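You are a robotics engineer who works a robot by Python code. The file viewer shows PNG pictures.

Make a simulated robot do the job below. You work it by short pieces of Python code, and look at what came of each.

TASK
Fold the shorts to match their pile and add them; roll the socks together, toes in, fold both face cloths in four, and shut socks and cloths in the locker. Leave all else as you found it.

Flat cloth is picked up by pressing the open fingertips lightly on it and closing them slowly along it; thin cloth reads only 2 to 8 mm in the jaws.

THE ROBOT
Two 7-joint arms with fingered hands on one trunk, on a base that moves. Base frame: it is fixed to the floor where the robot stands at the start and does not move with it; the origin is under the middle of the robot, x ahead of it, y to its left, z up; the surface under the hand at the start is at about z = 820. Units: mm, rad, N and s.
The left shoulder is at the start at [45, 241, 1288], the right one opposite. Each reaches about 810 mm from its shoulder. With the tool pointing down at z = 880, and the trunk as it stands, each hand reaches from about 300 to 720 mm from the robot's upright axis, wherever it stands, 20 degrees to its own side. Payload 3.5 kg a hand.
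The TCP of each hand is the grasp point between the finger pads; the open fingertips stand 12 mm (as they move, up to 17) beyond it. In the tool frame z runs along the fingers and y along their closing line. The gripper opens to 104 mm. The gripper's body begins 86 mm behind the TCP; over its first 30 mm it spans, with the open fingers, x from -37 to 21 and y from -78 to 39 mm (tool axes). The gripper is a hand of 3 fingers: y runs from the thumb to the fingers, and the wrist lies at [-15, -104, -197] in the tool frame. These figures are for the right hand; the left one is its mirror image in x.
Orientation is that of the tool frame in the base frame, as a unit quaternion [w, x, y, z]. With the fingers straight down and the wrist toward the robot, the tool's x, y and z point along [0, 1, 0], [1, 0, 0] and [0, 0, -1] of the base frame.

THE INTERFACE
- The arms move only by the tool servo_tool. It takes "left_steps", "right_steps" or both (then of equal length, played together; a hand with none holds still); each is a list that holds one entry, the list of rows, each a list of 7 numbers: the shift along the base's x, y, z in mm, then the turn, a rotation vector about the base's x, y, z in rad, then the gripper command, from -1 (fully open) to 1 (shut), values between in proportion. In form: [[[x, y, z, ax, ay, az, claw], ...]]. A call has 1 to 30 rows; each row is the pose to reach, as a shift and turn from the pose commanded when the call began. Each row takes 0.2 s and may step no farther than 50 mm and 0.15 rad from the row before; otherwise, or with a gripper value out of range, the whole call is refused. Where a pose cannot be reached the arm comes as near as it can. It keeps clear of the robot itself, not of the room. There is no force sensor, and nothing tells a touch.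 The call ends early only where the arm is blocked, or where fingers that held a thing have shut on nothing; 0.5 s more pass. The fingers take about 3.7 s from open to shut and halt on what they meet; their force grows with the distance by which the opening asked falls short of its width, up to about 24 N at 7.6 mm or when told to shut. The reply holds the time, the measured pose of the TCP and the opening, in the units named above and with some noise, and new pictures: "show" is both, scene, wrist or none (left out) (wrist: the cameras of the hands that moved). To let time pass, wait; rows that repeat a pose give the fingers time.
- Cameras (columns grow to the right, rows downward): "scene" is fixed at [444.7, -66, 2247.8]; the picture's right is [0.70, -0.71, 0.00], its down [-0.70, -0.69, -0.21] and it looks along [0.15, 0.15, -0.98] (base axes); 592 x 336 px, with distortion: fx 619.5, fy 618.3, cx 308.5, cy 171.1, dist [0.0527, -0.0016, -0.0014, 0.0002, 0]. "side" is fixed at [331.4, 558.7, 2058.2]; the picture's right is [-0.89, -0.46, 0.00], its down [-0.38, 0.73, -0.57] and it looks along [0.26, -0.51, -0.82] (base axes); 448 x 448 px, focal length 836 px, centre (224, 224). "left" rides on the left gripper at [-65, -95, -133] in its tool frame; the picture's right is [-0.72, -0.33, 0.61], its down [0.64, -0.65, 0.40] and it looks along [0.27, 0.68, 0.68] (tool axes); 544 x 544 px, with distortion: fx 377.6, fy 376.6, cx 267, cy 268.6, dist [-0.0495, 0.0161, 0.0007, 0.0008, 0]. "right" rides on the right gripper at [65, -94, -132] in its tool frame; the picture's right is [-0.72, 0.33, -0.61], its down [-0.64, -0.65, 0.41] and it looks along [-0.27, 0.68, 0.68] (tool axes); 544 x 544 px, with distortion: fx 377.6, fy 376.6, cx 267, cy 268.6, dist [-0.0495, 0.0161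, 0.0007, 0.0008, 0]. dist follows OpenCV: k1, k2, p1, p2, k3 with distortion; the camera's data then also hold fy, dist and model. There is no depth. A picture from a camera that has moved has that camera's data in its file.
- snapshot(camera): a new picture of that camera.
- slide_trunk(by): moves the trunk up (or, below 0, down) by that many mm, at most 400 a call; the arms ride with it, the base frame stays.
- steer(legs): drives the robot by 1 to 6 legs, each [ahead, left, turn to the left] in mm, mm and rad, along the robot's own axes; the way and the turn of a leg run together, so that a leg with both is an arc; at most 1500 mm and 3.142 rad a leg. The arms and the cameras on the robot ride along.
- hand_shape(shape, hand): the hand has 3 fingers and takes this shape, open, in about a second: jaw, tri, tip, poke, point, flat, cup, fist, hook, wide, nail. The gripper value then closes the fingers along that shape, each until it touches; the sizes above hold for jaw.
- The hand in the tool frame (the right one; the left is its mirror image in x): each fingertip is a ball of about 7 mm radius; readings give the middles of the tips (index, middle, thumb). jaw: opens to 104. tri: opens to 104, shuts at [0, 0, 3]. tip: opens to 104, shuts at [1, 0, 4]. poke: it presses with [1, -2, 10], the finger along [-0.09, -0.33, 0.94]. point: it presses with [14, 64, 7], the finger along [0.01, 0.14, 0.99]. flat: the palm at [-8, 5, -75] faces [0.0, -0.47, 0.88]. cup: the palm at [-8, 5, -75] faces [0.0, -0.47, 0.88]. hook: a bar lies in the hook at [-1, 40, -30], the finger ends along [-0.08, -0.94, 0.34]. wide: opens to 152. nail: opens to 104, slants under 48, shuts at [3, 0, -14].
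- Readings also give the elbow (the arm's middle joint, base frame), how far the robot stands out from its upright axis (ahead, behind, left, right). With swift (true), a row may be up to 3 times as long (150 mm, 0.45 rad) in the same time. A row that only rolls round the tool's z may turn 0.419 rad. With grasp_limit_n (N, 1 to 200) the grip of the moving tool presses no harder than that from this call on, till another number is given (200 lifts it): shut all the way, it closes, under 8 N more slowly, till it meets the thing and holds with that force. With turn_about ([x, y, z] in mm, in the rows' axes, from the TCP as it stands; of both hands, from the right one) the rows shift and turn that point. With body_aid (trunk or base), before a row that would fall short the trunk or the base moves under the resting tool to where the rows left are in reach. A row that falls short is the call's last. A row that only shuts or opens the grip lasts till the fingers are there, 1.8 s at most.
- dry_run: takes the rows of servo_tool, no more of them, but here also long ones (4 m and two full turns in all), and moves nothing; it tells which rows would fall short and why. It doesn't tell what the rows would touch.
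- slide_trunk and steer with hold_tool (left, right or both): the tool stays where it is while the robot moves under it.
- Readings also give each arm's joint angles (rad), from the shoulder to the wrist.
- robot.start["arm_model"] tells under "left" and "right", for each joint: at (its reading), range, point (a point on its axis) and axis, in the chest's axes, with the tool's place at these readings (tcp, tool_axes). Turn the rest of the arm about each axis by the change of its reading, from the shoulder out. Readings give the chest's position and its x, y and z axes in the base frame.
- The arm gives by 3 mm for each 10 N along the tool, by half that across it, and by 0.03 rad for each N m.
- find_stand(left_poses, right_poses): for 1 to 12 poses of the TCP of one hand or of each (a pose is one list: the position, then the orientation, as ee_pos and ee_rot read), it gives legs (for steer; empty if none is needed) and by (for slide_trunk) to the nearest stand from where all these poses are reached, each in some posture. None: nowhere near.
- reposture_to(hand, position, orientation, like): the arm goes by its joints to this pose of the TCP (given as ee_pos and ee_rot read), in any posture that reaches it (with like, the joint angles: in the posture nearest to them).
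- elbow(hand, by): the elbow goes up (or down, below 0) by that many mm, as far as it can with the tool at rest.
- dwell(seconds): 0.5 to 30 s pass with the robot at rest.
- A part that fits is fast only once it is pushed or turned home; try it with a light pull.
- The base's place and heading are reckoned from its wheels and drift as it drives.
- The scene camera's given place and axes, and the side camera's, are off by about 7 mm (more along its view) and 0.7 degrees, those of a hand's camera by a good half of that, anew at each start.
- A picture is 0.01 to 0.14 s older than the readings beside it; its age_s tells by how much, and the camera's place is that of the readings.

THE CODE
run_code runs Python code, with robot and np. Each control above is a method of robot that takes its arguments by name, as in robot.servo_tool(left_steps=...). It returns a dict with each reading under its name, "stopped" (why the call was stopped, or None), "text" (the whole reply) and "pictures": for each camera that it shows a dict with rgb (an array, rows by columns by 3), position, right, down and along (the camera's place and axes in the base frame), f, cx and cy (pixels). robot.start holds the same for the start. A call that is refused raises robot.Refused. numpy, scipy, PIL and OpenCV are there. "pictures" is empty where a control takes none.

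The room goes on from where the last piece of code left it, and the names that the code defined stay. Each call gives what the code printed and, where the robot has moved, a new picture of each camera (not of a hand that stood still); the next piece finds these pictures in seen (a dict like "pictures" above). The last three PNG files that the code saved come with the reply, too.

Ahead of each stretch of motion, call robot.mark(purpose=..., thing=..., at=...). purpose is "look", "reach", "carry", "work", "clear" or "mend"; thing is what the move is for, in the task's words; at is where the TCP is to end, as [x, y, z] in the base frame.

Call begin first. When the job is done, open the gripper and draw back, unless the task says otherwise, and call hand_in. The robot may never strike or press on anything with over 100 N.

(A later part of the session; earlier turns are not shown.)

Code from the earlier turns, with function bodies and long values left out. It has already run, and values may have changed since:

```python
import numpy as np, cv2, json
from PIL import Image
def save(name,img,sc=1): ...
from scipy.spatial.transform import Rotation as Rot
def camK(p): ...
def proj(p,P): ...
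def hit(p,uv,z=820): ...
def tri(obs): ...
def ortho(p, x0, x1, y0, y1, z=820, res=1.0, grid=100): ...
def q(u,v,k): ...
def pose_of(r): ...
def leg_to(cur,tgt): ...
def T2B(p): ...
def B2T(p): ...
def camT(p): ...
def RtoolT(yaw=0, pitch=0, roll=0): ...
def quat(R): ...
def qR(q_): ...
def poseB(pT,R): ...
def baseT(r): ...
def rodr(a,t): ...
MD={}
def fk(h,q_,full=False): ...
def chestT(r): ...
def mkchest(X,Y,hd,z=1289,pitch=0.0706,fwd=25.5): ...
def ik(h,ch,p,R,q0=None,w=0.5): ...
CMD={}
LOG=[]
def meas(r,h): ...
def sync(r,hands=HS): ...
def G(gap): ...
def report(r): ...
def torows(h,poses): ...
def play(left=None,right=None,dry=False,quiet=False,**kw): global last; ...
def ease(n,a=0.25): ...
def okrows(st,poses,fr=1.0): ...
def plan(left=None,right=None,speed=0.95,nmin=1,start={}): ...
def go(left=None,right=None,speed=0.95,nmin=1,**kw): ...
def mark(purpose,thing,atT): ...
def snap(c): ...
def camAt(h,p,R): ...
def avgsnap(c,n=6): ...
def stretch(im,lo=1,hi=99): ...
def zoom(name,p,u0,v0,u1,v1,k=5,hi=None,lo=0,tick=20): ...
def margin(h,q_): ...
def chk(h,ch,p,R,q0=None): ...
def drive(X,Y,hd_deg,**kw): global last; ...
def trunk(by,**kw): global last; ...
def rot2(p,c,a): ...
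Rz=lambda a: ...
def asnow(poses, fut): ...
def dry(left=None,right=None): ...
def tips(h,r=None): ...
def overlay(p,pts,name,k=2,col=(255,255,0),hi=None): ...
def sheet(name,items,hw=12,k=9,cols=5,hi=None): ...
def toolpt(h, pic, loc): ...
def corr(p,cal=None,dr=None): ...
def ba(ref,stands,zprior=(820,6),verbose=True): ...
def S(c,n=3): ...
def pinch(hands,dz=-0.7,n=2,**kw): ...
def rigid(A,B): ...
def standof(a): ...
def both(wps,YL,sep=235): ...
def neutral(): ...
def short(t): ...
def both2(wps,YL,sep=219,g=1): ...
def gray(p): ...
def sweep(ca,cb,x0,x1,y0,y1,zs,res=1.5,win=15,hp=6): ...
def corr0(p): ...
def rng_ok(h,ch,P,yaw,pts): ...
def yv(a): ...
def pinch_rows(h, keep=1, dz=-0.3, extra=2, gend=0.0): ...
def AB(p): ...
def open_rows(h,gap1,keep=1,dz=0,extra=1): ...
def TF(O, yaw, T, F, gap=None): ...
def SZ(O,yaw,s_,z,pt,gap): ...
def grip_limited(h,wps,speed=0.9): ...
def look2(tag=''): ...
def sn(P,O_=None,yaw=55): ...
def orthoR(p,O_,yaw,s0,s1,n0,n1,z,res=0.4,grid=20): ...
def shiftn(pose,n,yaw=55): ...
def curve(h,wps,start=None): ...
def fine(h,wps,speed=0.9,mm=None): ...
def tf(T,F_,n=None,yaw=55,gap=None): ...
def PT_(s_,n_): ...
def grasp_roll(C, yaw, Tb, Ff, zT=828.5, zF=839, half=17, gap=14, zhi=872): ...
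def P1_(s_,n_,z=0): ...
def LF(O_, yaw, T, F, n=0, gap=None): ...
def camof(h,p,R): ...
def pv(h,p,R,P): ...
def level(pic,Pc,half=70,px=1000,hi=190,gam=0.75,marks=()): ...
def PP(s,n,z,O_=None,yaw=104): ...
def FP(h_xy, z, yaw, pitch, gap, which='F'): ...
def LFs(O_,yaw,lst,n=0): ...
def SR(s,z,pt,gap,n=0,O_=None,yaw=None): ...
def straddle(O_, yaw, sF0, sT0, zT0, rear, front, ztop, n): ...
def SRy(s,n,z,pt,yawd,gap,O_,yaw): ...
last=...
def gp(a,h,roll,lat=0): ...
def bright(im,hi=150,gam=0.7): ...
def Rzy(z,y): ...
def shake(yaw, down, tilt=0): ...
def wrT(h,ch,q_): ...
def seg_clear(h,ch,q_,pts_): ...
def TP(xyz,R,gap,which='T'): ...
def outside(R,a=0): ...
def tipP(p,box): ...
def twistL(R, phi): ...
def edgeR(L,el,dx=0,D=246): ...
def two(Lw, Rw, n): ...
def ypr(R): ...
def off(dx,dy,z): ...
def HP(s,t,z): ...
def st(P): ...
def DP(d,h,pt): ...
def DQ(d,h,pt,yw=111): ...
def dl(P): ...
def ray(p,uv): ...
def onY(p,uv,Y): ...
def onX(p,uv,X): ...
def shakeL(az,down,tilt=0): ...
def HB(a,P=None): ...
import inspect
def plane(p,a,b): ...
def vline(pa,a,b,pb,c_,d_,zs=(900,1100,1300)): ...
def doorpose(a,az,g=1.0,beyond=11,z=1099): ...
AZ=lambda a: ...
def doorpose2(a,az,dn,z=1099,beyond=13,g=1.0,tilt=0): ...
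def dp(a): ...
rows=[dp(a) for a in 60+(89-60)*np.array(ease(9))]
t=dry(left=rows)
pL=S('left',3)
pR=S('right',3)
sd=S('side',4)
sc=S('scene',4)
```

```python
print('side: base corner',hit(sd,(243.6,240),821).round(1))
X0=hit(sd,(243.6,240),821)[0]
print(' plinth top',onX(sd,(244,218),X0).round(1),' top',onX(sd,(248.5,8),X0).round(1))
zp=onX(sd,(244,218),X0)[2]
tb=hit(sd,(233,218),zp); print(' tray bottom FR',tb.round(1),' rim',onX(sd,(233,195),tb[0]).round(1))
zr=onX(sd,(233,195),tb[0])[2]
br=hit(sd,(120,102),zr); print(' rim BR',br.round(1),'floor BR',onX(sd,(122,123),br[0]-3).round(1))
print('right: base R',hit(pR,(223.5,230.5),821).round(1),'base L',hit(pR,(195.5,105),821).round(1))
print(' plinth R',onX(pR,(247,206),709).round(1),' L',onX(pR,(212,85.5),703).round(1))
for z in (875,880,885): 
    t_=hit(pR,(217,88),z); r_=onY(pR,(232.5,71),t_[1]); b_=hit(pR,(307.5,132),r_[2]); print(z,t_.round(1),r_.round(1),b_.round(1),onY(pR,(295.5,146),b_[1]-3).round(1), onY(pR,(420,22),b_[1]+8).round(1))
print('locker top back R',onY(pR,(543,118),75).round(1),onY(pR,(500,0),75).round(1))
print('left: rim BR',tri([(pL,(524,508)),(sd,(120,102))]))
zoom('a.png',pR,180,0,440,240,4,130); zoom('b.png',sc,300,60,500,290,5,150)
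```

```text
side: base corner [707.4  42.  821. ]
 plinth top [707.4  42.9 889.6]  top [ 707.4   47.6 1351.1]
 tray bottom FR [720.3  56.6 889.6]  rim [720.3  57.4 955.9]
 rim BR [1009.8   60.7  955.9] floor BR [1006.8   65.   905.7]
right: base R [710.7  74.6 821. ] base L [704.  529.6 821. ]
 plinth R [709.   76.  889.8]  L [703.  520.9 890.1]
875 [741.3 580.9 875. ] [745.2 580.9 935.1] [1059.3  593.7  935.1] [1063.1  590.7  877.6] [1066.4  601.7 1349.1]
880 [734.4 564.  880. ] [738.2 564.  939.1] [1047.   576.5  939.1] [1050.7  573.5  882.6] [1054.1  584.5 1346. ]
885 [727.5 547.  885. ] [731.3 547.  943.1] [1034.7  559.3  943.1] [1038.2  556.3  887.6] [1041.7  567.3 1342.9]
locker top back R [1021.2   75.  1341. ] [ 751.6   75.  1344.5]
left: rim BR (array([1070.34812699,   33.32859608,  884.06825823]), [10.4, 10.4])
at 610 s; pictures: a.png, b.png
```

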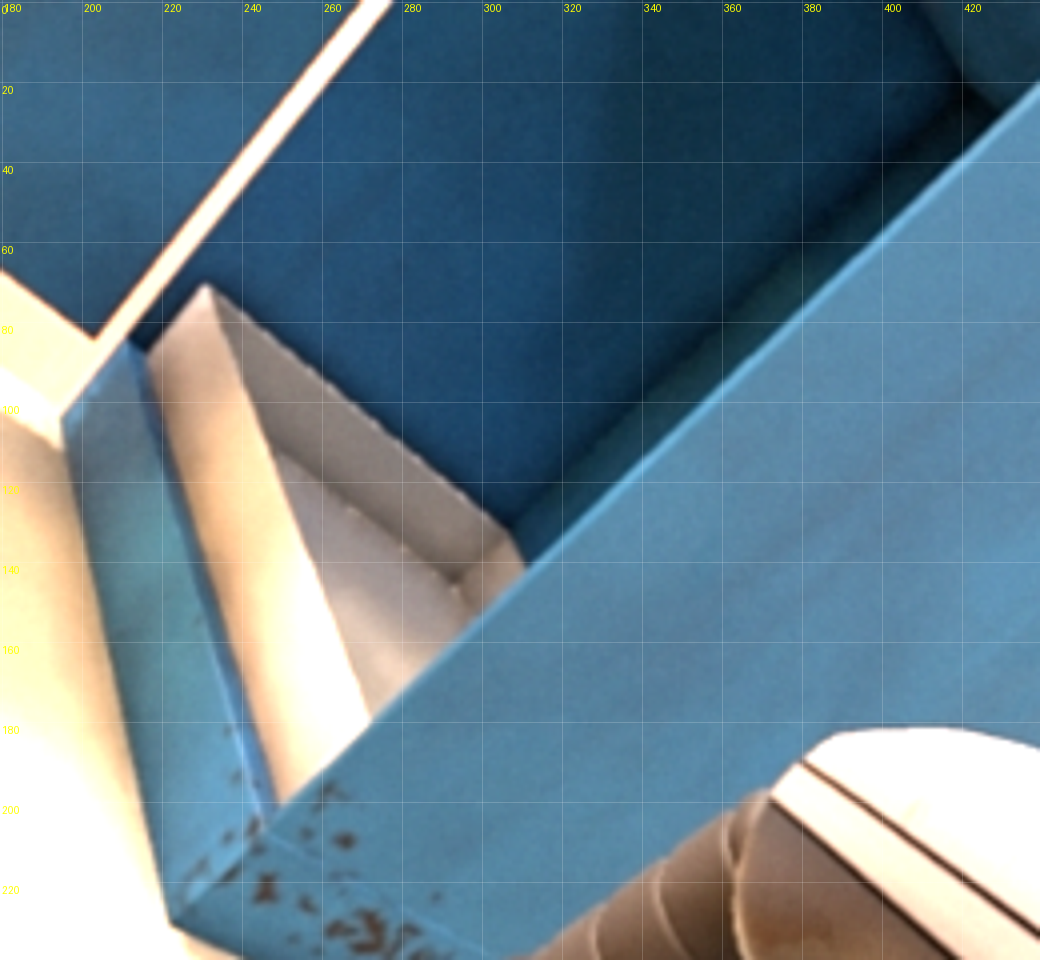

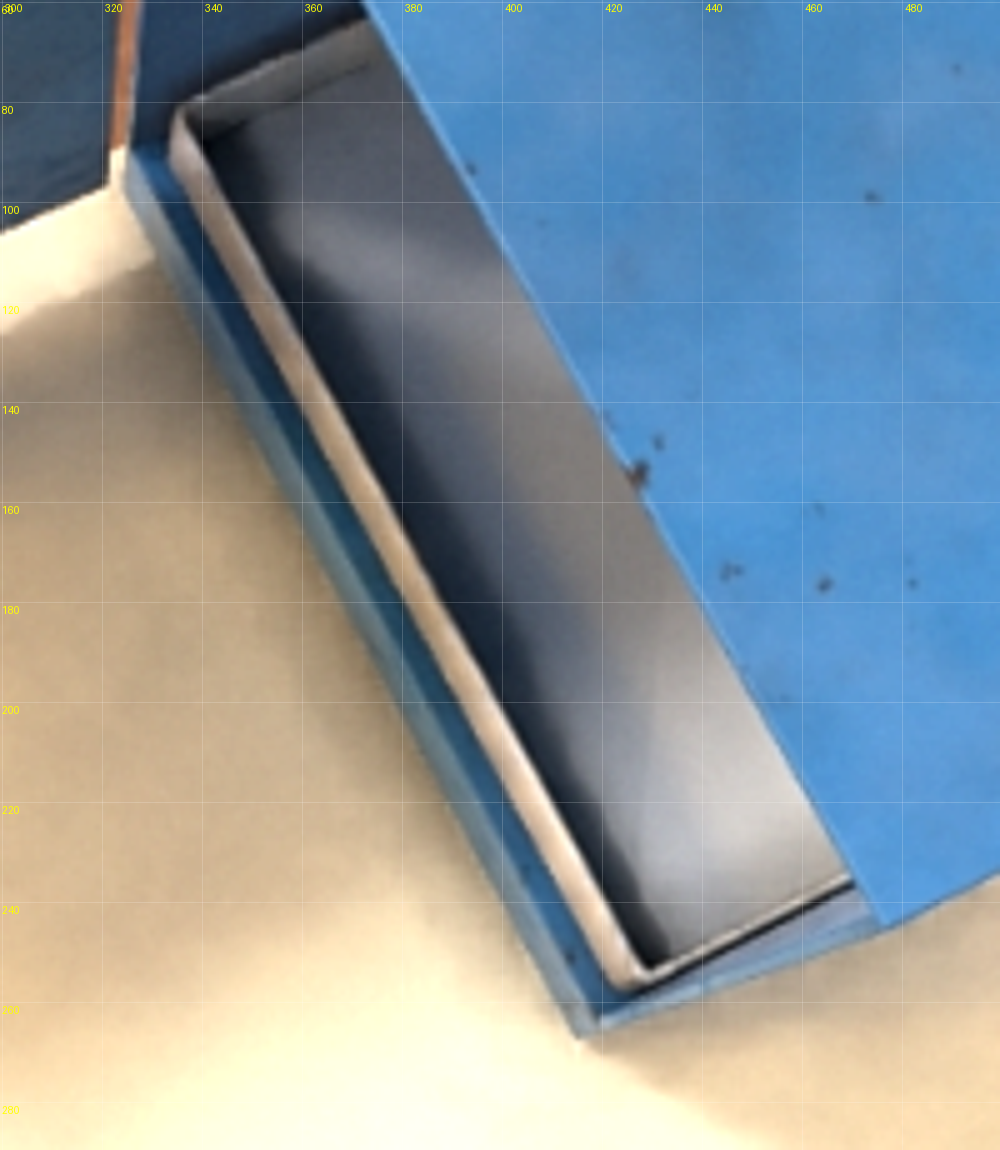

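```python
BOX={'Rwall':([705,74,821],[1015,80,1345]),'Lwall':([705,522,821],[1015,528,1345]),'door':([230,504,880],[690,526,1345]),
     'rim':([705,80,821],[722,522,952]),'table':([430,-1500,780],[1190,535,821]),'ceil':([705,74,1335],[1015,528,1345]),'back':([1005,74,821],[1015,528,1345])}
def dbox(P,b):
    P=np.atleast_2d(P); return np.linalg.norm(np.maximum(0,np.maximum(np.array(b[0])-P,P-np.array(b[1]))),axis=1).min()
def armclear(h,ch,q_,p,R,boxes=BOX):
    _,_,pts=fk(h,q_,True); Sg=ch[0]+ch[1]@pts[1]; E=ch[0]+ch[1]@pts[3]; W=ch[0]+ch[1]@pts[5]
    sx=1 if h=='right' else -1
    s=np.linspace(0,1,14)[:,None]
    parts={'up':(Sg+(E-Sg)*s,60),'fore':(E+(W-E)*s,48),'cam':(p+R@[65*sx,-94,-132],25),'palm':(W+(p+R@[0,-25,-90]-W)*s,42),'thumb':(p+R@[0,-45,-55],20)}
    o=[]
    for k,(P,rad) in parts.items():
        for n,b in boxes.items(): o.append((round(dbox(P,b)-rad),k,n))
    o.sort(); return o[:2],np.round(E),np.round(W)
qR=np.array(last['right_joint angles']); qLn=np.array([0.76,0.21,-0.11,1.74,-0.5,-1.19,1.99])
for (bx,by,hd) in [(230,150,20),(250,120,15),(250,100,20),(220,170,25),(260,60,10),(260,0,10)]:
    ch=mkchest(bx,by,np.radians(hd),1188,0.142,52)
    print('base',bx,by,hd)
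    for (X,Y,yaw,pt) in [(900,400,10,30),(900,400,0,30),(900,300,0,30),(900,200,0,30),(950,200,0,30)]:
        p=np.array([X,Y,925.]); R=RtoolT(yaw,pt)
        q_,e=ik('right',ch,p,R,[1.0,0.3,-0.5,1.3,0.5,-0.3,0.0])
        print('  ',X,Y,yaw,pt,'e',round(e),'m',round(margin('right',q_),2),np.round(q_,2),*armclear('right',ch,q_,p,R))
```

```text
base 230 150 20
   900 400 10 30 e 0 m 0.17 [ 1.03 -0.23 -0.72  0.93 -0.56 -1.05  1.09] [(21, 'cam', 'rim'), (39, 'palm', 'rim')] [ 573.  113. 1020.] [ 716.  352. 1044.]
   900 400 0 30 e 0 m 0.09 [ 1.17 -0.31 -0.87  0.68 -0.53 -1.18  1.34] [(26, 'cam', 'rim'), (32, 'cam', 'Lwall')] [ 576.  140. 1056.] [ 711.  385. 1044.]
   900 300 0 30 e 0 m 0.29 [ 0.82 -0.11 -0.58  1.33 -0.65 -1.24  0.97] [(26, 'cam', 'rim'), (32, 'fore', 'rim')] [556.  64. 968.] [ 711.  285. 1044.]
   900 200 0 30 e 0 m 0.37 [ 0.59 -0.03 -0.33  1.68 -0.59 -1.17  0.67] [(26, 'cam', 'rim'), (27, 'fore', 'rim')] [519.  19. 926.] [ 711.  185. 1044.]
   950 200 0 30 e 0 m 0.43 [ 0.73  0.02 -0.34  1.46 -0.52 -1.09  0.74] [(-2, 'fore', 'Rwall'), (12, 'fore', 'rim')] [558.  16. 950.] [ 761.  185. 1044.]
base 250 120 15
   900 400 10 30 e 2 m 0.03 [ 1.4  -0.37 -1.56  0.56  0.1  -1.01  1.54] [(21, 'cam', 'rim'), (39, 'palm', 'rim')] [ 595.  105. 1102.] [ 716.  350. 1044.]
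   900 400 0 30 e 24 m 0.03 [ 1.4  -0.37 -1.57  0.61  0.1  -1.18  1.62] [(26, 'cam', 'rim'), (32, 'cam', 'Lwall')] [ 595.  105. 1102.] [ 703.  357. 1047.]
   900 300 0 30 e 0 m 0.17 [ 0.92 -0.24 -0.74  1.13 -0.65 -1.24  1.1 ] [(26, 'cam', 'rim'), (37, 'fore', 'rim')] [569.  49. 994.] [ 711.  285. 1044.]
   900 200 0 30 e 0 m 0.29 [ 0.66 -0.11 -0.5   1.55 -0.65 -1.2   0.78] [(19, 'fore', 'Rwall'), (26, 'cam', 'rim')] [534.  -4. 939.] [ 711.  185. 1044.]
   950 200 0 30 e 0 m 0.32 [ 0.81 -0.08 -0.5   1.33 -0.57 -1.11  0.85] [(-11, 'fore', 'Rwall'), (16, 'fore', 'rim')] [570.  -4. 965.] [ 761.  185. 1044.]
base 250 100 20
   900 400 10 30 e 0 m 0.05 [ 1.22 -0.35 -1.    0.6  -0.4  -1.04  1.34] [(21, 'cam', 'rim'), (39, 'palm', 'rim')] [ 591.  104. 1070.] [ 716.  352. 1044.]
   900 400 0 30 e 17 m 0.03 [ 1.41 -0.37 -1.57  0.52  0.12 -1.18  1.64] [(26, 'cam', 'rim'), (32, 'cam', 'Lwall')] [ 596.  115. 1105.] [ 706.  366. 1046.]
   900 300 0 30 e 0 m 0.21 [ 0.91 -0.19 -0.71  1.17 -0.66 -1.29  1.11] [(26, 'cam', 'rim'), (34, 'fore', 'rim')] [580.  44. 989.] [ 711.  285. 1044.]
   900 200 0 30 e 0 m 0.32 [ 0.64 -0.08 -0.46  1.6  -0.67 -1.24  0.8 ] [(16, 'fore', 'Rwall'), (26, 'cam', 'rim')] [543. -10. 934.] [ 711.  185. 1044.]
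   950 200 0 30 e 0 m 0.36 [ 0.78 -0.04 -0.46  1.39 -0.6  -1.16  0.85] [(-17, 'fore', 'Rwall'), (11, 'fore', 'rim')] [580. -11. 959.] [ 761.  185. 1044.]
base 220 170 25
   900 400 10 30 e 0 m 0.29 [ 0.91 -0.11 -0.57  1.17 -0.57 -1.1   0.95] [(21, 'cam', 'rim'), (34, 'fore', 'rim')] [569. 121. 987.] [ 716.  352. 1044.]
   900 400 0 30 e 0 m 0.26 [ 1.02 -0.14 -0.71  1.01 -0.61 -1.25  1.19] [(26, 'cam', 'rim'), (32, 'cam', 'Lwall')] [ 579.  140. 1012.] [ 711.  385. 1044.]
   900 300 0 30 e 0 m 0.38 [ 0.72 -0.02 -0.44  1.49 -0.65 -1.24  0.87] [(26, 'cam', 'rim'), (28, 'fore', 'rim')] [548.  79. 947.] [ 711.  285. 1044.]
   900 200 0 30 e 0 m 0.42 [ 0.51  0.02 -0.17  1.79 -0.55 -1.16  0.57] [(26, 'cam', 'rim'), (26, 'fore', 'rim')] [510.  40. 914.] [ 711.  185. 1044.]
   950 200 0 30 e 0 m 0.5 [ 0.65  0.1  -0.19  1.59 -0.48 -1.09  0.64] [(5, 'fore', 'Rwall'), (8, 'fore', 'rim')] [552.  33. 936.] [ 761.  185. 1044.]
base 260 60 10
   900 400 10 30 e 70 m 0.03 [ 1.38 -0.37 -1.57  0.74  0.06 -1.    1.56] [(21, 'cam', 'rim'), (26, 'fore', 'Rwall')] [ 601.   14. 1098.] [ 700.  272. 1049.]
   900 400 0 30 e 92 m 0.03 [ 1.38 -0.37 -1.57  0.78  0.07 -1.15  1.64] [(26, 'cam', 'rim'), (30, 'fore', 'Rwall')] [ 601.   14. 1098.] [ 690.  276. 1052.]
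   900 300 0 30 e 14 m 0.03 [ 1.38 -0.37 -1.57  0.71  0.07 -1.21  1.61] [(23, 'fore', 'Rwall'), (26, 'cam', 'rim')] [ 601.   14. 1097.] [ 707.  268. 1045.]
   900 200 0 30 e 0 m 0.15 [ 0.84 -0.25 -0.73  1.23 -0.66 -1.21  1.  ] [(8, 'fore', 'Rwall'), (26, 'cam', 'rim')] [555. -38. 979.] [ 711.  185. 1044.]
   950 200 0 30 e 0 m 0.15 [ 1.01 -0.25 -0.74  0.96 -0.57 -1.09  1.1 ] [(-24, 'fore', 'Rwall'), (34, 'fore', 'rim')] [ 586.  -32. 1016.] [ 761.  185. 1044.]
base 260 0 10
   900 400 10 30 e 119 m 0.03 [ 1.39 -0.37 -1.57  0.77  0.05 -0.96  1.58] [(9, 'fore', 'Rwall'), (21, 'cam', 'rim')] [ 601.  -46. 1098.] [ 692.  215. 1052.]
   900 400 0 30 e 140 m 0.03 [ 1.39 -0.37 -1.57  0.8   0.06 -1.1   1.65] [(14, 'fore', 'Rwall'), (26, 'cam', 'rim')] [ 601.  -46. 1098.] [ 683.  218. 1055.]
   900 300 0 30 e 61 m 0.03 [ 1.38 -0.37 -1.57  0.75  0.07 -1.18  1.63] [(7, 'fore', 'Rwall'), (26, 'cam', 'rim')] [ 601.  -46. 1097.] [ 696.  213. 1050.]
   900 200 0 30 e 0 m 0.03 [ 1.04 -0.37 -0.89  0.88 -0.58 -1.2   1.23] [(0, 'fore', 'Rwall'), (26, 'cam', 'rim')] [ 571.  -57. 1029.] [ 711.  185. 1044.]
   950 200 0 30 e 5 m 0.03 [ 1.41 -0.37 -1.57  0.5   0.11 -1.03  1.56] [(-33, 'fore', 'Rwall'), (51, 'fore', 'rim')] [ 603.  -45. 1104.] [ 758.  180. 1044.]
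at 610 s; pictures: none, as the robot has not moved
```

```python
so=np.array([r['stands out'] for r in LOG if 'stands out' in r]); print(so.min(0), robot.start['stands out'])
print(MD['left']['rng'].round(2)); print(MD['left']['pt'].round()); print(MD['left']['at'])
bs=np.array([baseT(r) for r in LOG if 'robot x, y, heading' in r]); u=np.unique((bs/[10,10,0.02]).round()*[10,10,0.02],axis=0); print(u)
for uv in [(75,100),(60,135),(22,222),(3,255)]: print(uv,onX(pR,uv,470).round(),onY(pR,uv,500).round())
print(onY(pR,(20,233),500).round(),onY(pR,(54,244),500).round())
```

```text
[430. 240. 300. 300.] [620.0, 240.0, 510.0, 470.0]
[[-1.15  2.97]
 [-0.4   2.57]
 [-2.57  2.57]
 [ 0.03  2.51]
 [-2.86  2.86]
 [-2.01  2.01]
 [-3.    3.  ]]
[[ 20. 174.   0.]
 [ 20. 240.   0.]
 [ 84. 304.   9.]
 [248. 435.  47.]
 [306. 382.  98.]
 [380. 237. 194.]
 [416. 237. 152.]]
[ 1.71636  0.78191 -1.09781  1.78687  1.1945  -1.69751  0.88628]
[[  -30.    -260.       0.  ]
 [  -30.    -250.       0.  ]
 [    0.    -750.       0.02]
 [  110.     -20.       0.02]
 [  180.   -1030.      -0.04]
 [  230.    -330.      -0.  ]
 [  230.    -210.      -0.  ]
 [  240.    -410.       0.  ]
 [  260.    -680.       0.42]
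 [  280.    -950.       0.62]]
(75, 100) [470. 563. 642.] [461. 500. 676.]
(60, 135) [470. 499. 571.] [470. 500. 571.]
(22, 222) [470. 359. 380.] [494. 500. 237.]
(3, 255) [470. 361. 236.] [494. 500.  68.]
[504. 500. 190.] [603. 500. 190.]
at 610 s; pictures: none, as the robot has not moved
```

```python
ch=chestT(last)
for q_ in ([0,0.25,0,0.9,0,0,0],[-0.2,0.25,0,1.1,0,0,0],[-0.3,0.3,0.2,1.0,1.0,-0.5,0.2],[-0.3,0.3,0.3,1.0,1.5,-0.6,0.2],[-0.3,0.25,0,1.2,0,0.5,0],[-0.3,0.25,0,1.2,0,-0.5,0]):
    p_,R_,pts=fk('left',np.array(q_,float),True); P=ch[0]+ch[1]@p_; R=ch[1]@R_
    print(q_,(P-[-29,-255,0]).round(),'z',R[:,2].round(2),'y',R[:,1].round(2),'elb',(ch[0]+ch[1]@pts[3]-[-29,-255,0]).round(),'wr',(ch[0]+ch[1]@pts[5]-[-29,-255,0]).round(),'camlook',(R@[0.27,0.68,0.68]).round(2))
pH,RH,_=CMD['left']
rows=[(pH+np.array([1,11.,0])*s,RH,G(36*s)) for s in np.linspace(0,1,8)[1:]]
st=list(rows[-1])
r2=plan(left=[[st[0]+[-50,0,0],shakeL(-26,8),G(36)],[st[0]+[-100,-3,0],shakeL(-22,8),G(36)]],start={'left':st},nmin=4)['left']
print(len(r2),dry(left=rows+r2))
```

```text
[0, 0.25, 0, 0.9, 0, 0, 0] [356. 393. 493.] z [ 0.11  0.24 -0.96] y [ 0.99 -0.06  0.1 ] elb [ 59. 317. 892.] wr [231. 367. 676.] camlook [ 0.76  0.39 -0.52]
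[-0.2, 0.25, 0, 1.1, 0, 0, 0] [299. 374. 499.] z [ 0.12  0.22 -0.97] y [ 0.99 -0.1   0.1 ] elb [  1. 317. 901.] wr [173. 356. 683.] camlook [ 0.78  0.34 -0.53]
[-0.3, 0.3, 0.2, 1.0, 1.0, -0.5, 0.2] [162. 380. 474.] z [-0.05 -0.58 -0.81] y [ 0.53  0.67 -0.51] elb [-25. 337. 915.] wr [103. 431. 684.] camlook [ 0.1   0.19 -0.98]
[-0.3, 0.3, 0.3, 1.0, 1.5, -0.6, 0.2] [220. 380. 519.] z [ 0.36 -0.74 -0.57] y [ 0.34  0.68 -0.65] elb [-25. 340. 916.] wr [100. 454. 693.] camlook [ 0.24 -0.05 -0.97]
[-0.3, 0.25, 0, 1.2, 0, 0.5, 0] [343. 337. 586.] z [ 0.58  0.12 -0.8 ] y [ 0.81 -0.21  0.55] elb [-27. 317. 909.] wr [145. 349. 691.] camlook [ 0.97  0.2  -0.11]
[-0.3, 0.25, 0, 1.2, 0, -0.5, 0] [168. 382. 471.] z [-0.37  0.25 -0.9 ] y [ 0.92 -0.01 -0.38] elb [-27. 317. 909.] wr [145. 349. 691.] camlook [ 0.41  0.42 -0.81]
4 every row is in reach
at 610 s; pictures: scene, side
```

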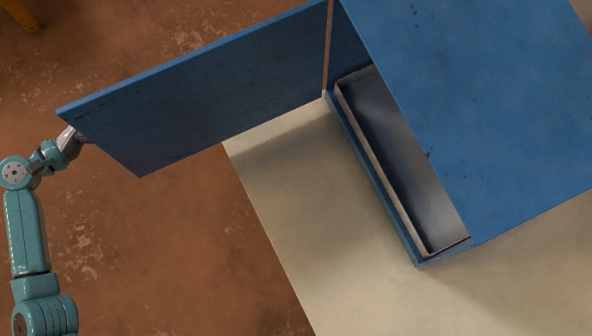

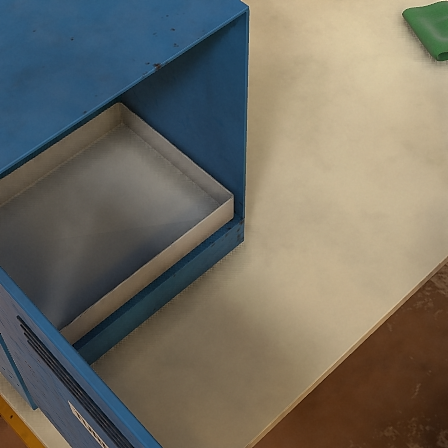

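```python
mark('clear','locker door handle',r2[-1][0])
play(left=rows+[rows[-1]]+r2)
```

```text
Traceback (most recent call last):
  File "code246", line 2, in <module>
    play(left=rows+[rows[-1]]+r2)
    ~~~~^^^^^^^^^^^^^^^^^^^^^^^^^
  File "code9", line 41, in play
    if not quiet: report(r)
                  ~~~~~~^^^
  File "code9", line 17, in report
    p,R=meas(r,h)
        ~~~~^^^^^
  File "code9", line 6, in meas
    def meas(r,h): return B2T(r[h+'_ee_pos']), RT.T@qR(r[h+'_ee_rot'])
                                                    ~~^^^^^^^^^^^^^^^^
TypeError: 'numpy.ndarray' object is not callable
at 613 s; pictures: scene, left, side
```

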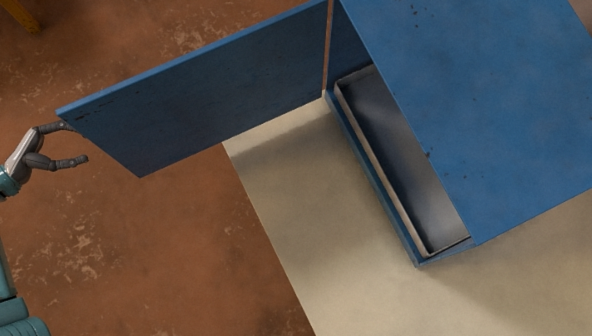

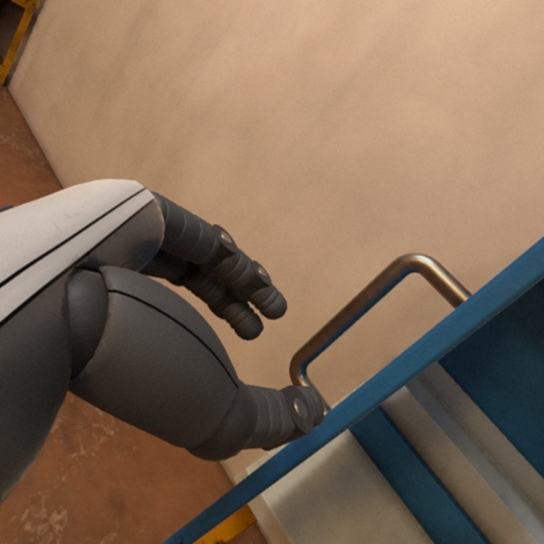

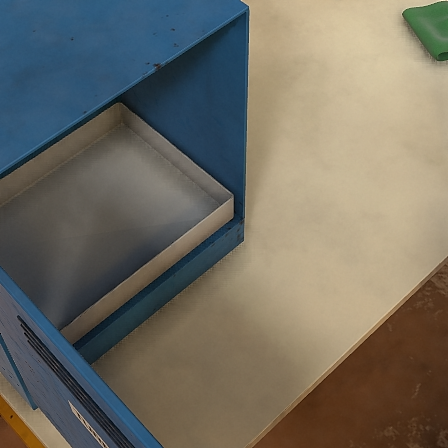

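```python
def qR(q): return Rot.from_quat([q[1],q[2],q[3],q[0]]).as_matrix()
import types,re
gl=globals(); used={}
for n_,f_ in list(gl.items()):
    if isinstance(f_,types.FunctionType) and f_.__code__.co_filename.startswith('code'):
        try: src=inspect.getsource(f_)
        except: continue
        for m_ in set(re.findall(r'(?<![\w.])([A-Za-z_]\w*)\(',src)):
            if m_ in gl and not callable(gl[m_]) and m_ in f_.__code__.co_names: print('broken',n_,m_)
report(last)
pL2=S('left',3)
print('bar top',tri([(pL,(340,226)),(pL2,(413,260))]))
print('door edge at z 880/1345',hit(sc,(139,176),885).round(),hit(sc,(57,110),1345).round(), hit(sc,(322,96),885).round())
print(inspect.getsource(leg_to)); print([n_ for n_,f_ in gl.items() if isinstance(f_,types.FunctionType)])
```

```text
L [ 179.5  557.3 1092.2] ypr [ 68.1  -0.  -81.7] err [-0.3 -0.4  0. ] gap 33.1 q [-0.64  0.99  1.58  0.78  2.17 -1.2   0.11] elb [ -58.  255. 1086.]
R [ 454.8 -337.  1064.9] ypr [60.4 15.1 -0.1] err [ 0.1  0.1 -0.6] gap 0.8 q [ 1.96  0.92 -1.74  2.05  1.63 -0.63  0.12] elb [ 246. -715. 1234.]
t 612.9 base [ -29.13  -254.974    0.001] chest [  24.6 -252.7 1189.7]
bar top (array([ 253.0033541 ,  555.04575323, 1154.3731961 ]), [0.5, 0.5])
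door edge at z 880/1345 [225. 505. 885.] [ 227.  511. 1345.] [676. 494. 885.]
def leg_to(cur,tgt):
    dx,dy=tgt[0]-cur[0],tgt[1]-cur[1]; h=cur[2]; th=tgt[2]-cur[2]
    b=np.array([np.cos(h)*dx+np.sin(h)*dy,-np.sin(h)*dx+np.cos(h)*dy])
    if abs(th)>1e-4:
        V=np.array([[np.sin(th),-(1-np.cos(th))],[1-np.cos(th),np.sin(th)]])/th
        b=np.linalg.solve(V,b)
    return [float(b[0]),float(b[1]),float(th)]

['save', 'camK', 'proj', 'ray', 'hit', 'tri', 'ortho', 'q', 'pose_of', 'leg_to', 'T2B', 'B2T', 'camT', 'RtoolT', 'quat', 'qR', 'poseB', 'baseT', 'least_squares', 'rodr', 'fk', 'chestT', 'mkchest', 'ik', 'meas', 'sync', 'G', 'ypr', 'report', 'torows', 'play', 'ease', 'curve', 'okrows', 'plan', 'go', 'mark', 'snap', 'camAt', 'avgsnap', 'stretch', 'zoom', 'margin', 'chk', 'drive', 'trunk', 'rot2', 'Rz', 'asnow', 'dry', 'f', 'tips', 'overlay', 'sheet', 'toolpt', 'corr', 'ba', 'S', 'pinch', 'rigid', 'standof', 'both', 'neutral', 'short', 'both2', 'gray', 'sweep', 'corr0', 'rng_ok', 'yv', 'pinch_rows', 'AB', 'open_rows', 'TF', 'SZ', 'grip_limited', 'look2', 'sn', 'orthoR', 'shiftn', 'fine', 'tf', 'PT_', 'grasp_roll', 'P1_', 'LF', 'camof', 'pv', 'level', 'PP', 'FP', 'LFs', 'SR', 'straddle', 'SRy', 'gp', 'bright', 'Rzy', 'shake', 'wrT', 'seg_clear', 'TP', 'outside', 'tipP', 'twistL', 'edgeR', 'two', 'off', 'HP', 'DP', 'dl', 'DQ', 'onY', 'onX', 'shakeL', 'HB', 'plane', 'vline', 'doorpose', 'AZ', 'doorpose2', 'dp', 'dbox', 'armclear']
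at 614 s; pictures: none, as the robot has not moved
```

```python
HG=np.array([680.,531.]); BOX['door']=([215,500,880],[690,528,1345])
ch=chestT(last)
qPark=np.array([-0.45,0.3,0.2,1.2,1.0,-0.5,0.2])
p_,R_=fk('left',qPark); P=ch[0]+ch[1]@p_; R=ch[1]@R_
print((P-[-29,-255,0]).round())
pb=poseB(P,R); print(pb)
```

```text
[142. 368. 501.]
[144.0796401368119, 69.62569416440604, 500.6931053479967, 0.01972945414419857, 0.45669914713992205, 0.8370611414232849, -0.3006081887773306]
at 614 s; pictures: none, as the robot has not moved
```

```python
q0_=np.array(last['left_joint angles']); dm=[]
for s in np.linspace(0,1,11):
    p_,R_=fk('left',q0_+(qPark-q0_)*s); P_=ch[0]+ch[1]@p_; Rr=ch[1]@R_
    pts_=np.array([P_+Rr@v for v in ([0,35,10],[0,-35,10],[0,55,-40],[-65,-95,-133])])
    dm.append(dbox(pts_,BOX['door'])); print(round(s,1),P_.round(),round(dm[-1]))
if min(dm)>15:
    mark('clear','locker door handle',P)
    r=robot.reposture_to(hand='left',position=pb[:3],orientation=pb[3:],like=[float(v) for v in qPark]); last=r; LOG.append(r); sync(r,['left']); report(r); print(r['stands out'])
    pL3=S('left',3); Image.fromarray(bright(pL3['rgb'],180)).resize((1088,1088),Image.BICUBIC).save('a.png')
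```

```text
0.0 [ 180.  557. 1093.] 39
0.1 [ 176.  553. 1008.] 41
0.2 [167. 539. 923.] 50
0.3 [153. 513. 843.] 71
0.4 [138. 478. 769.] 136
0.5 [124. 434. 702.] 154
0.6 [112. 382. 643.] 193
0.7 [104. 324. 593.] 253
0.8 [101. 259. 552.] 321
0.9 [104. 189. 521.] 392
1.0 [113. 113. 501.] 464
L [113.6 112.6 501.1] ypr [ 46.6 -29.  -20.5] err [0. 0. 0.] gap 33.1 q [-0.45  0.3   0.2   1.22  0.98 -0.51  0.22] elb [-94.  81. 932.]
R [ 454.4 -337.  1065.4] ypr [60.5 15.1 -0.1] err [-0.3  0.1 -0.1] gap 0.8 q [ 1.97  0.92 -1.73  2.05  1.64 -0.63  0.12] elb [ 246. -715. 1233.]
t 616.5 base [ -29.13  -254.974    0.001] chest [  24.8 -252.8 1188.1]
[520.0, 240.0, 470.0, 530.0]
at 617 s; pictures: scene, left, side, a.png
```

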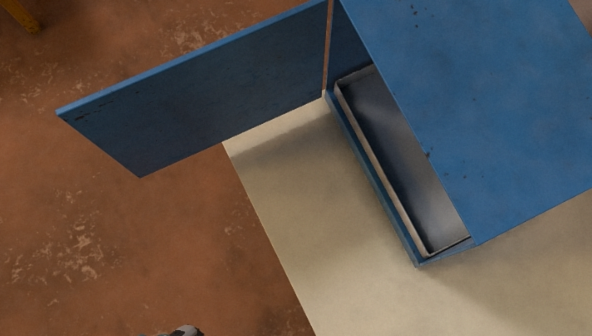

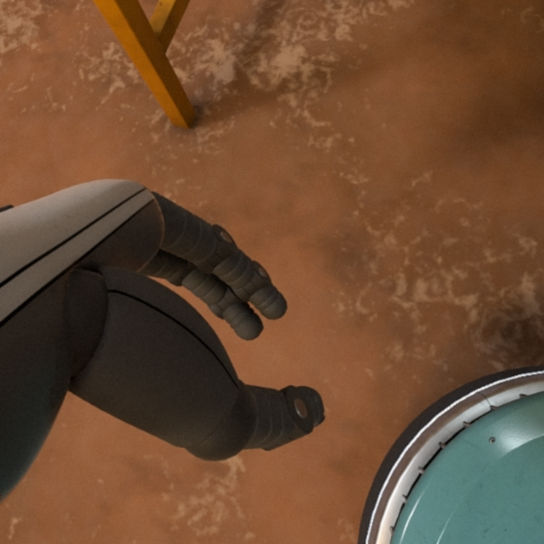

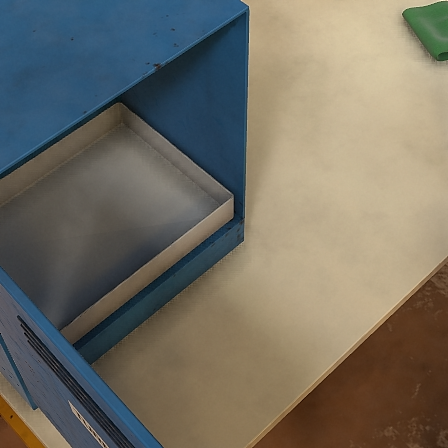

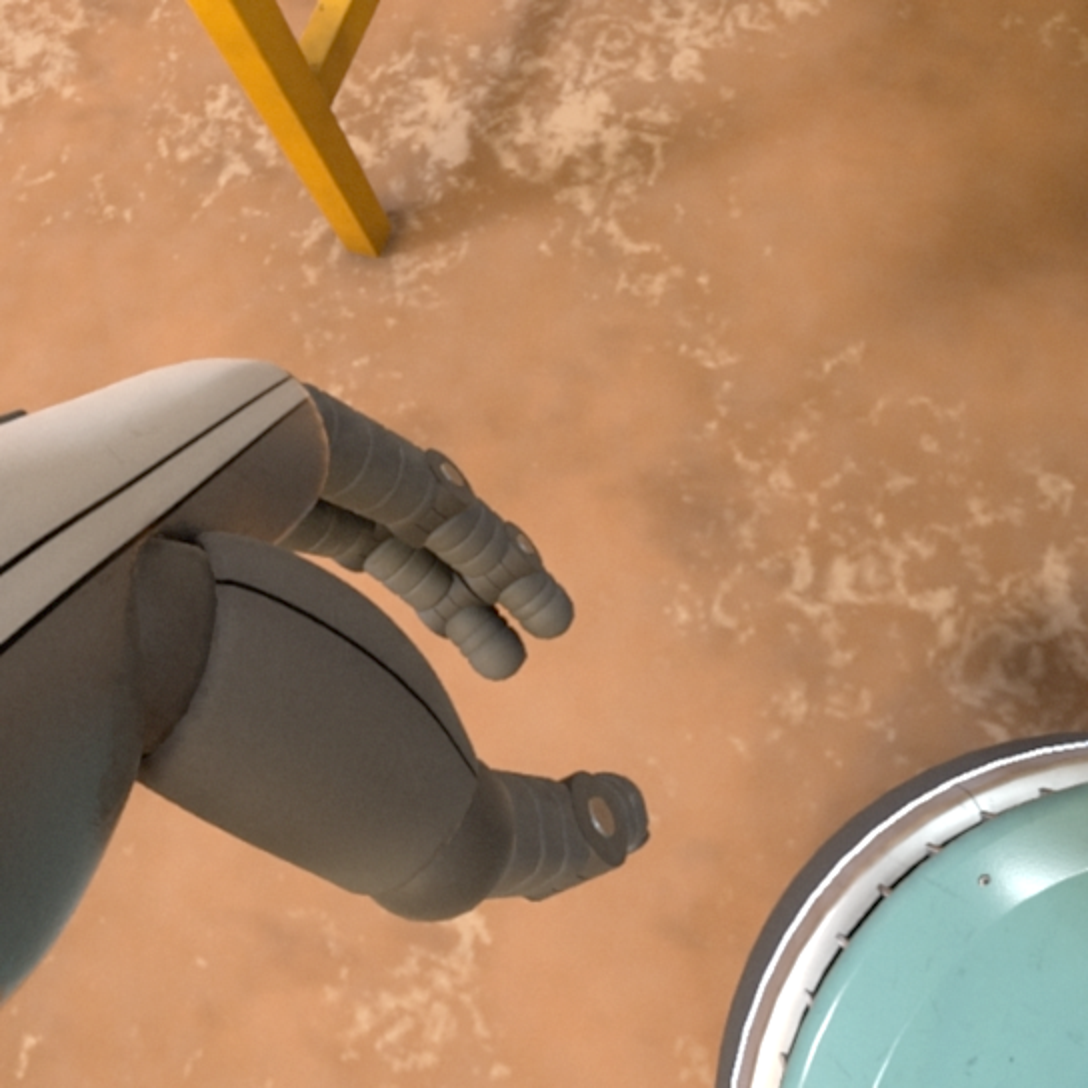

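```python
def laypath(Xf,Yf,yaw,pt=(15,20,28),zf=922):
    d=np.array([np.cos(np.radians(yaw)),np.sin(np.radians(yaw)),0]); 
    def at(X,z): return np.array([Xf,Yf,0])+d*(X-Xf)/d[0]+[0,0,z]
    return [(at(600,1040),RtoolT(yaw,pt[0])),(at(700,1015),RtoolT(yaw,pt[0])),(at(780,985),RtoolT(yaw,pt[1])),(at(860,945),RtoolT(yaw,pt[1])),(at(Xf,zf),RtoolT(yaw,pt[2]))]
for (bx,by,hd) in [(235,140,30),(215,140,25)]:
    ch_=mkchest(bx,by,np.radians(hd),1188,0.142,52)
    for (Xf,Yf,yaw) in [(955,405,8),(955,215,0)]:
        print('base',bx,by,hd,'to',Xf,Yf,yaw); q_=np.array([1.2,0.4,-0.9,1.9,0.3,-1.2,0.8])
        for p,R in laypath(Xf,Yf,yaw):
            q_,e=ik('right',ch_,p,R,q_)
            print('  ',p.round(),'e',round(e),'m',round(margin('right',q_),2),np.round(q_,2),*armclear('right',ch_,q_,p,R))
```

```text
base 235 140 30 to 955 405 8
   [ 600.  355. 1040.] e 0 m 0.03 [ 2.    0.   -1.71  2.04  1.14 -1.98  2.32] [(16, 'up', 'Rwall'), (24, 'up', 'ceil')] [ 655.  137. 1268.] [ 452.  319. 1203.]
   [ 700.  369. 1015.] e 0 m 0.28 [ 1.97  0.16 -1.85  1.88  0.96 -1.73  2.1 ] [(-31, 'up', 'Rwall'), (-19, 'fore', 'Rwall')] [ 682.   98. 1256.] [ 552.  333. 1178.]
   [780. 380. 985.] e 0 m 0.45 [ 1.92  0.18 -1.98  1.69  0.79 -1.56  2.02] [(-41, 'up', 'Rwall'), (-29, 'fore', 'Rwall')] [ 690.   91. 1235.] [ 618.  342. 1135.]
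   [860. 392. 945.] e 0 m 0.53 [ 1.81  0.17 -2.04  1.37  0.72 -1.31  1.9 ] [(-40, 'up', 'Rwall'), (-28, 'fore', 'Rwall')] [ 692.   95. 1202.] [ 698.  354. 1095.]
   [955. 405. 922.] e 0 m 0.45 [ 1.66  0.05 -2.11  0.86  0.6  -1.02  1.83] [(-4, 'up', 'Rwall'), (8, 'fore', 'Rwall')] [ 674.  127. 1156.] [ 774.  364. 1047.]
base 235 140 30 to 955 215 0
   [ 600.  215. 1040.] e 6 m 0.03 [ 2.18  0.2  -1.8   2.48  1.42 -1.98  2.72] [(-24, 'up', 'Rwall'), (-19, 'up', 'ceil')] [ 669.   75. 1316.] [ 449.  208. 1204.]
   [ 700.  215. 1015.] e 0 m 0.12 [ 2.19  0.47 -2.05  2.39  1.06 -1.77  2.41] [(5, 'fore', 'Rwall'), (18, 'up', 'Rwall')] [ 696.   -4. 1302.] [ 548.  200. 1178.]
   [780. 215. 985.] e 0 m 0.29 [ 2.14  0.53 -2.23  2.23  0.79 -1.63  2.3 ] [(-12, 'fore', 'Rwall'), (35, 'up', 'Rwall')] [ 705.  -21. 1281.] [ 614.  200. 1135.]
   [860. 215. 945.] e 0 m 0.25 [ 2.05  0.57 -2.32  1.95  0.66 -1.39  2.19] [(-47, 'fore', 'Rwall'), (44, 'up', 'Rwall')] [ 713.  -30. 1254.] [ 694.  200. 1095.]
   [955. 215. 922.] e 0 m 0.19 [ 1.92  0.52 -2.38  1.61  0.49 -1.21  2.19] [(-43, 'fore', 'Rwall'), (27, 'up', 'Rwall')] [ 718.  -13. 1221.] [ 770.  200. 1047.]
base 215 140 25 to 955 405 8
   [ 600.  355. 1040.] e 0 m 0.03 [ 1.91 -0.03 -1.65  1.95  0.99 -1.98  2.15] [(17, 'up', 'Rwall'), (29, 'fore', 'Rwall')] [ 634.  110. 1242.] [ 452.  319. 1203.]
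   [ 700.  369. 1015.] e 0 m 0.3 [ 1.88  0.1  -1.76  1.75  0.86 -1.71  1.94] [(-9, 'up', 'Rwall'), (3, 'fore', 'Rwall')] [ 654.   78. 1230.] [ 552.  333. 1178.]
   [780. 380. 985.] e 0 m 0.5 [ 1.82  0.11 -1.87  1.53  0.71 -1.51  1.87] [(-12, 'up', 'Rwall'), (0, 'fore', 'Rwall')] [ 657.   76. 1209.] [ 618.  342. 1135.]
   [860. 392. 945.] e 0 m 0.46 [ 1.71  0.05 -1.92  1.14  0.67 -1.23  1.73] [(-6, 'up', 'Rwall'), (6, 'fore', 'Rwall')] [ 651.   90. 1176.] [ 698.  354. 1095.]
   [955. 405. 922.] e 2 m 0.13 [ 1.5  -0.27 -1.96  0.2   0.64 -0.74  1.5 ] [(48, 'cam', 'Lwall'), (59, 'fore', 'rim')] [ 585.  165. 1114.] [ 773.  362. 1047.]
base 215 140 25 to 955 215 0
   [ 600.  215. 1040.] e 0 m 0.03 [ 2.12  0.23 -1.78  2.43  1.27 -1.98  2.55] [(8, 'up', 'Rwall'), (17, 'up', 'ceil')] [ 651.   32. 1298.] [ 448.  200. 1203.]
   [ 700.  215. 1015.] e 0 m 0.25 [ 2.11  0.44 -1.98  2.27  0.98 -1.73  2.25] [(33, 'fore', 'Rwall'), (51, 'up', 'Rwall')] [ 668.  -30. 1284.] [ 548.  200. 1178.]
   [780. 215. 985.] e 0 m 0.43 [ 2.05  0.48 -2.13  2.08  0.75 -1.58  2.17] [(10, 'fore', 'Rwall'), (49, 'thumb', 'rim')] [ 675.  -42. 1262.] [ 614.  200. 1135.]
   [860. 215. 945.] e 0 m 0.37 [ 1.95  0.49 -2.19  1.79  0.65 -1.33  2.06] [(-29, 'fore', 'Rwall'), (59, 'up', 'Rwall')] [ 681.  -42. 1234.] [ 694.  200. 1095.]
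   [955. 215. 922.] e 0 m 0.32 [ 1.82  0.42 -2.25  1.4   0.49 -1.13  2.06] [(-46, 'fore', 'Rwall'), (36, 'up', 'Rwall')] [ 683.  -19. 1198.] [ 770.  200. 1047.]
at 617 s; pictures: none, as the robot has not moved
```

```python
def laypath(Xf,Yf,yaw,pt=(35,33,30,28,26),zf=922,X0=640,dyaw=0):
    d=np.array([np.cos(np.radians(yaw)),np.sin(np.radians(yaw)),0]); 
    def at(X,z): return np.array([Xf,Yf,0])+d*(X-Xf)/d[0]+[0,0,z]
    return [(at(X0,1030),RtoolT(yaw+dyaw,pt[0])),(at(710,1010),RtoolT(yaw+dyaw*.6,pt[1])),(at(790,990),RtoolT(yaw+dyaw*.2,pt[2])),(at(870,955),RtoolT(yaw,pt[3])),(at(Xf,zf),RtoolT(yaw,pt[4]))]
for (bx,by,hd) in [(215,140,25),(235,150,20),(215,170,22),(190,170,28)]:
    ch_=mkchest(bx,by,np.radians(hd),1188,0.142,52)
    for (Xf,Yf,yaw) in [(940,395,10),(955,215,0)]:
        print('base',bx,by,hd,'to',Xf,Yf,yaw); q_=np.array([0.6,-0.1,-0.6,2.1,-0.6,-1.5,0.8])
        for p,R in laypath(Xf,Yf,yaw):
            q_,e=ik('right',ch_,p,R,q_)
            print('  ',p.round(),'e',round(e),'m',round(margin('right',q_),2),np.round(q_,2),*armclear('right',ch_,q_,p,R))
```

```text
base 215 140 25 to 940 395 10
   [ 640.  342. 1030.] e 0 m 0.15 [ 0.57 -0.25 -0.98  2.05 -0.98 -1.79  0.7 ] [(51, 'up', 'table'), (63, 'fore', 'table')] [462.  98. 932.] [ 447.  293. 1132.]
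   [ 710.  354. 1010.] e 0 m 0.19 [ 0.64 -0.21 -0.8   1.9  -0.81 -1.63  0.74] [(58, 'up', 'table'), (70, 'fore', 'table')] [489.  93. 939.] [ 521.  306. 1119.]
   [790. 369. 990.] e 0 m 0.22 [ 0.77 -0.19 -0.64  1.64 -0.66 -1.46  0.78] [(43, 'thumb', 'rim'), (61, 'palm', 'rim')] [523.  98. 961.] [ 606.  321. 1109.]
   [870. 383. 955.] e 0 m 0.23 [ 0.92 -0.17 -0.55  1.26 -0.57 -1.22  0.86] [(50, 'cam', 'rim'), (58, 'cam', 'door')] [556. 107. 992.] [ 691.  336. 1080.]
   [940. 395. 922.] e 0 m 0.19 [ 1.16 -0.21 -0.5   0.67 -0.54 -0.91  1.01] [(54, 'fore', 'rim'), (57, 'cam', 'rim')] [ 587.  133. 1054.] [ 765.  349. 1053.]
base 215 140 25 to 955 215 0
   [ 640.  215. 1030.] e 0 m 0.1 [ 0.41 -0.09 -0.94  2.42 -1.16 -1.89  0.54] [(21, 'up', 'table'), (33, 'fore', 'table')] [447.  40. 902.] [ 441.  200. 1132.]
   [ 710.  215. 1010.] e 0 m 0.21 [ 0.45 -0.03 -0.7   2.31 -0.9  -1.75  0.6 ] [(24, 'up', 'table'), (36, 'fore', 'table')] [471.  25. 905.] [ 515.  200. 1119.]
   [790. 215. 990.] e 0 m 0.4 [ 0.54  0.01 -0.49  2.1  -0.68 -1.6   0.63] [(36, 'up', 'table'), (43, 'thumb', 'rim')] [505.  20. 917.] [ 601.  200. 1109.]
   [870. 215. 955.] e 0 m 0.46 [ 0.63  0.06 -0.37  1.8  -0.54 -1.39  0.69] [(43, 'fore', 'Rwall'), (50, 'cam', 'rim')] [535.  16. 932.] [ 685.  200. 1080.]
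   [955. 215. 922.] e 0 m 0.48 [ 0.8   0.08 -0.31  1.39 -0.45 -1.15  0.75] [(-3, 'fore', 'Rwall'), (16, 'fore', 'rim')] [576.  25. 964.] [ 775.  200. 1054.]
base 235 150 20 to 940 395 10
   [ 640.  342. 1030.] e 0 m 0.11 [ 0.56 -0.29 -1.07  2.04 -0.98 -1.79  0.71] [(52, 'up', 'table'), (64, 'fore', 'table')] [465.  96. 933.] [ 447.  293. 1132.]
   [ 710.  354. 1010.] e 0 m 0.14 [ 0.63 -0.26 -0.89  1.89 -0.82 -1.64  0.75] [(59, 'up', 'table'), (71, 'fore', 'table')] [491.  92. 940.] [ 521.  306. 1119.]
   [790. 369. 990.] e 0 m 0.16 [ 0.75 -0.25 -0.72  1.63 -0.66 -1.46  0.78] [(43, 'thumb', 'rim'), (61, 'palm', 'rim')] [525.  97. 961.] [ 606.  321. 1109.]
   [870. 383. 955.] e 0 m 0.16 [ 0.9  -0.24 -0.62  1.25 -0.57 -1.22  0.87] [(50, 'cam', 'rim'), (58, 'cam', 'door')] [558. 105. 992.] [ 691.  336. 1080.]
   [940. 395. 922.] e 0 m 0.11 [ 1.16 -0.29 -0.56  0.66 -0.54 -0.91  1.03] [(54, 'fore', 'rim'), (57, 'cam', 'rim')] [ 589.  132. 1056.] [ 765.  349. 1053.]
base 235 150 20 to 955 215 0
   [ 640.  215. 1030.] e 0 m 0.11 [ 0.41 -0.13 -1.04  2.41 -1.17 -1.9   0.55] [(22, 'up', 'table'), (34, 'fore', 'table')] [449.  39. 903.] [ 441.  200. 1132.]
   [ 710.  215. 1010.] e 0 m 0.22 [ 0.45 -0.07 -0.8   2.3  -0.92 -1.75  0.61] [(24, 'up', 'table'), (36, 'fore', 'table')] [473.  24. 905.] [ 515.  200. 1119.]
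   [790. 215. 990.] e 0 m 0.37 [ 0.54 -0.03 -0.58  2.1  -0.69 -1.61  0.64] [(36, 'up', 'table'), (43, 'thumb', 'rim')] [507.  19. 917.] [ 601.  200. 1109.]
   [870. 215. 955.] e 0 m 0.41 [ 0.64  0.01 -0.46  1.8  -0.55 -1.4   0.7 ] [(43, 'fore', 'Rwall'), (50, 'cam', 'rim')] [537.  14. 932.] [ 685.  200. 1080.]
   [955. 215. 922.] e 0 m 0.43 [ 0.8   0.02 -0.39  1.39 -0.46 -1.16  0.76] [(-5, 'fore', 'Rwall'), (16, 'fore', 'rim')] [578.  22. 964.] [ 775.  200. 1054.]
base 215 170 22 to 940 395 10
   [ 640.  342. 1030.] e 0 m 0.18 [ 0.55 -0.22 -0.99  2.13 -0.95 -1.78  0.66] [(44, 'up', 'table'), (56, 'fore', 'table')] [458. 104. 925.] [ 447.  293. 1132.]
   [ 710.  354. 1010.] e 0 m 0.22 [ 0.61 -0.18 -0.82  1.97 -0.78 -1.63  0.71] [(52, 'up', 'table'), (64, 'fore', 'table')] [484.  99. 933.] [ 521.  306. 1119.]
   [790. 369. 990.] e 0 m 0.24 [ 0.74 -0.16 -0.66  1.7  -0.62 -1.46  0.74] [(43, 'thumb', 'rim'), (61, 'palm', 'rim')] [518. 105. 954.] [ 606.  321. 1109.]
   [870. 383. 955.] e 0 m 0.24 [ 0.89 -0.16 -0.56  1.32 -0.53 -1.22  0.82] [(50, 'cam', 'rim'), (58, 'cam', 'door')] [550. 113. 984.] [ 691.  336. 1080.]
   [940. 395. 922.] e 0 m 0.2 [ 1.11 -0.2  -0.51  0.77 -0.5  -0.92  0.94] [(49, 'fore', 'rim'), (57, 'cam', 'rim')] [ 581.  138. 1041.] [ 765.  349. 1053.]
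base 215 170 22 to 955 215 0
   [ 640.  215. 1030.] e 0 m 0.03 [ 0.4  -0.05 -0.94  2.48 -1.11 -1.88  0.52] [(18, 'up', 'table'), (30, 'fore', 'table')] [442.  45. 899.] [ 441.  200. 1132.]
   [ 710.  215. 1010.] e 0 m 0.16 [ 0.43  0.01 -0.69  2.36 -0.85 -1.74  0.58] [(21, 'up', 'table'), (33, 'fore', 'table')] [466.  29. 902.] [ 515.  200. 1119.]
   [790. 215. 990.] e 0 m 0.38 [ 0.53  0.04 -0.49  2.13 -0.62 -1.59  0.61] [(34, 'up', 'table'), (43, 'thumb', 'rim')] [499.  25. 915.] [ 601.  200. 1109.]
   [870. 215. 955.] e 0 m 0.48 [ 0.63  0.08 -0.38  1.83 -0.49 -1.38  0.67] [(46, 'fore', 'Rwall'), (50, 'cam', 'rim')] [529.  22. 931.] [ 685.  200. 1080.]
   [955. 215. 922.] e 0 m 0.5 [ 0.8   0.1  -0.32  1.4  -0.41 -1.13  0.72] [(2, 'fore', 'Rwall'), (17, 'fore', 'rim')] [569.  33. 963.] [ 775.  200. 1054.]
base 190 170 28 to 940 395 10
   [ 640.  342. 1030.] e 0 m 0.23 [ 0.54 -0.14 -0.87  2.19 -0.94 -1.78  0.63] [(39, 'up', 'table'), (51, 'fore', 'table')] [454. 109. 920.] [ 447.  293. 1132.]
   [ 710.  354. 1010.] e 0 m 0.31 [ 0.61 -0.09 -0.7   2.03 -0.76 -1.63  0.68] [(47, 'up', 'table'), (59, 'fore', 'table')] [480. 104. 928.] [ 521.  306. 1119.]
   [790. 369. 990.] e 0 m 0.33 [ 0.73 -0.07 -0.55  1.76 -0.59 -1.46  0.71] [(43, 'thumb', 'rim'), (61, 'palm', 'rim')] [515. 110. 949.] [ 606.  321. 1109.]
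   [870. 383. 955.] e 0 m 0.35 [ 0.87 -0.05 -0.46  1.38 -0.5  -1.22  0.79] [(50, 'cam', 'rim'), (58, 'cam', 'door')] [546. 119. 978.] [ 691.  336. 1080.]
   [940. 395. 922.] e 0 m 0.33 [ 1.08 -0.07 -0.43  0.86 -0.48 -0.94  0.89] [(45, 'fore', 'rim'), (57, 'cam', 'rim')] [ 578.  143. 1029.] [ 765.  349. 1054.]
base 190 170 28 to 955 215 0
   [ 640.  215. 1030.] e 12 m 0.03 [ 0.48  0.07 -0.86  2.48 -1.04 -1.98  0.58] [(25, 'up', 'table'), (37, 'fore', 'table')] [470.  48. 906.] [ 444.  215. 1129.]
   [ 710.  215. 1010.] e 0 m 0.11 [ 0.47  0.16 -0.6   2.4  -0.75 -1.81  0.65] [(27, 'up', 'table'), (39, 'fore', 'table')] [486.  18. 908.] [ 515.  200. 1119.]
   [790. 215. 990.] e 0 m 0.35 [ 0.54  0.21 -0.41  2.17 -0.53 -1.63  0.68] [(40, 'up', 'table'), (43, 'thumb', 'rim')] [513.  12. 921.] [ 601.  200. 1109.]
   [870. 215. 955.] e 0 m 0.61 [ 0.62  0.24 -0.33  1.85 -0.4  -1.4   0.73] [(42, 'fore', 'Rwall'), (50, 'cam', 'rim')] [537.  11. 936.] [ 685.  200. 1080.]
   [955. 215. 922.] e 0 m 0.65 [ 0.79  0.25 -0.29  1.42 -0.33 -1.14  0.76] [(-2, 'fore', 'Rwall'), (18, 'fore', 'rim')] [573.  27. 966.] [ 775.  200. 1054.]
at 617 s; pictures: none, as the robot has not moved
```

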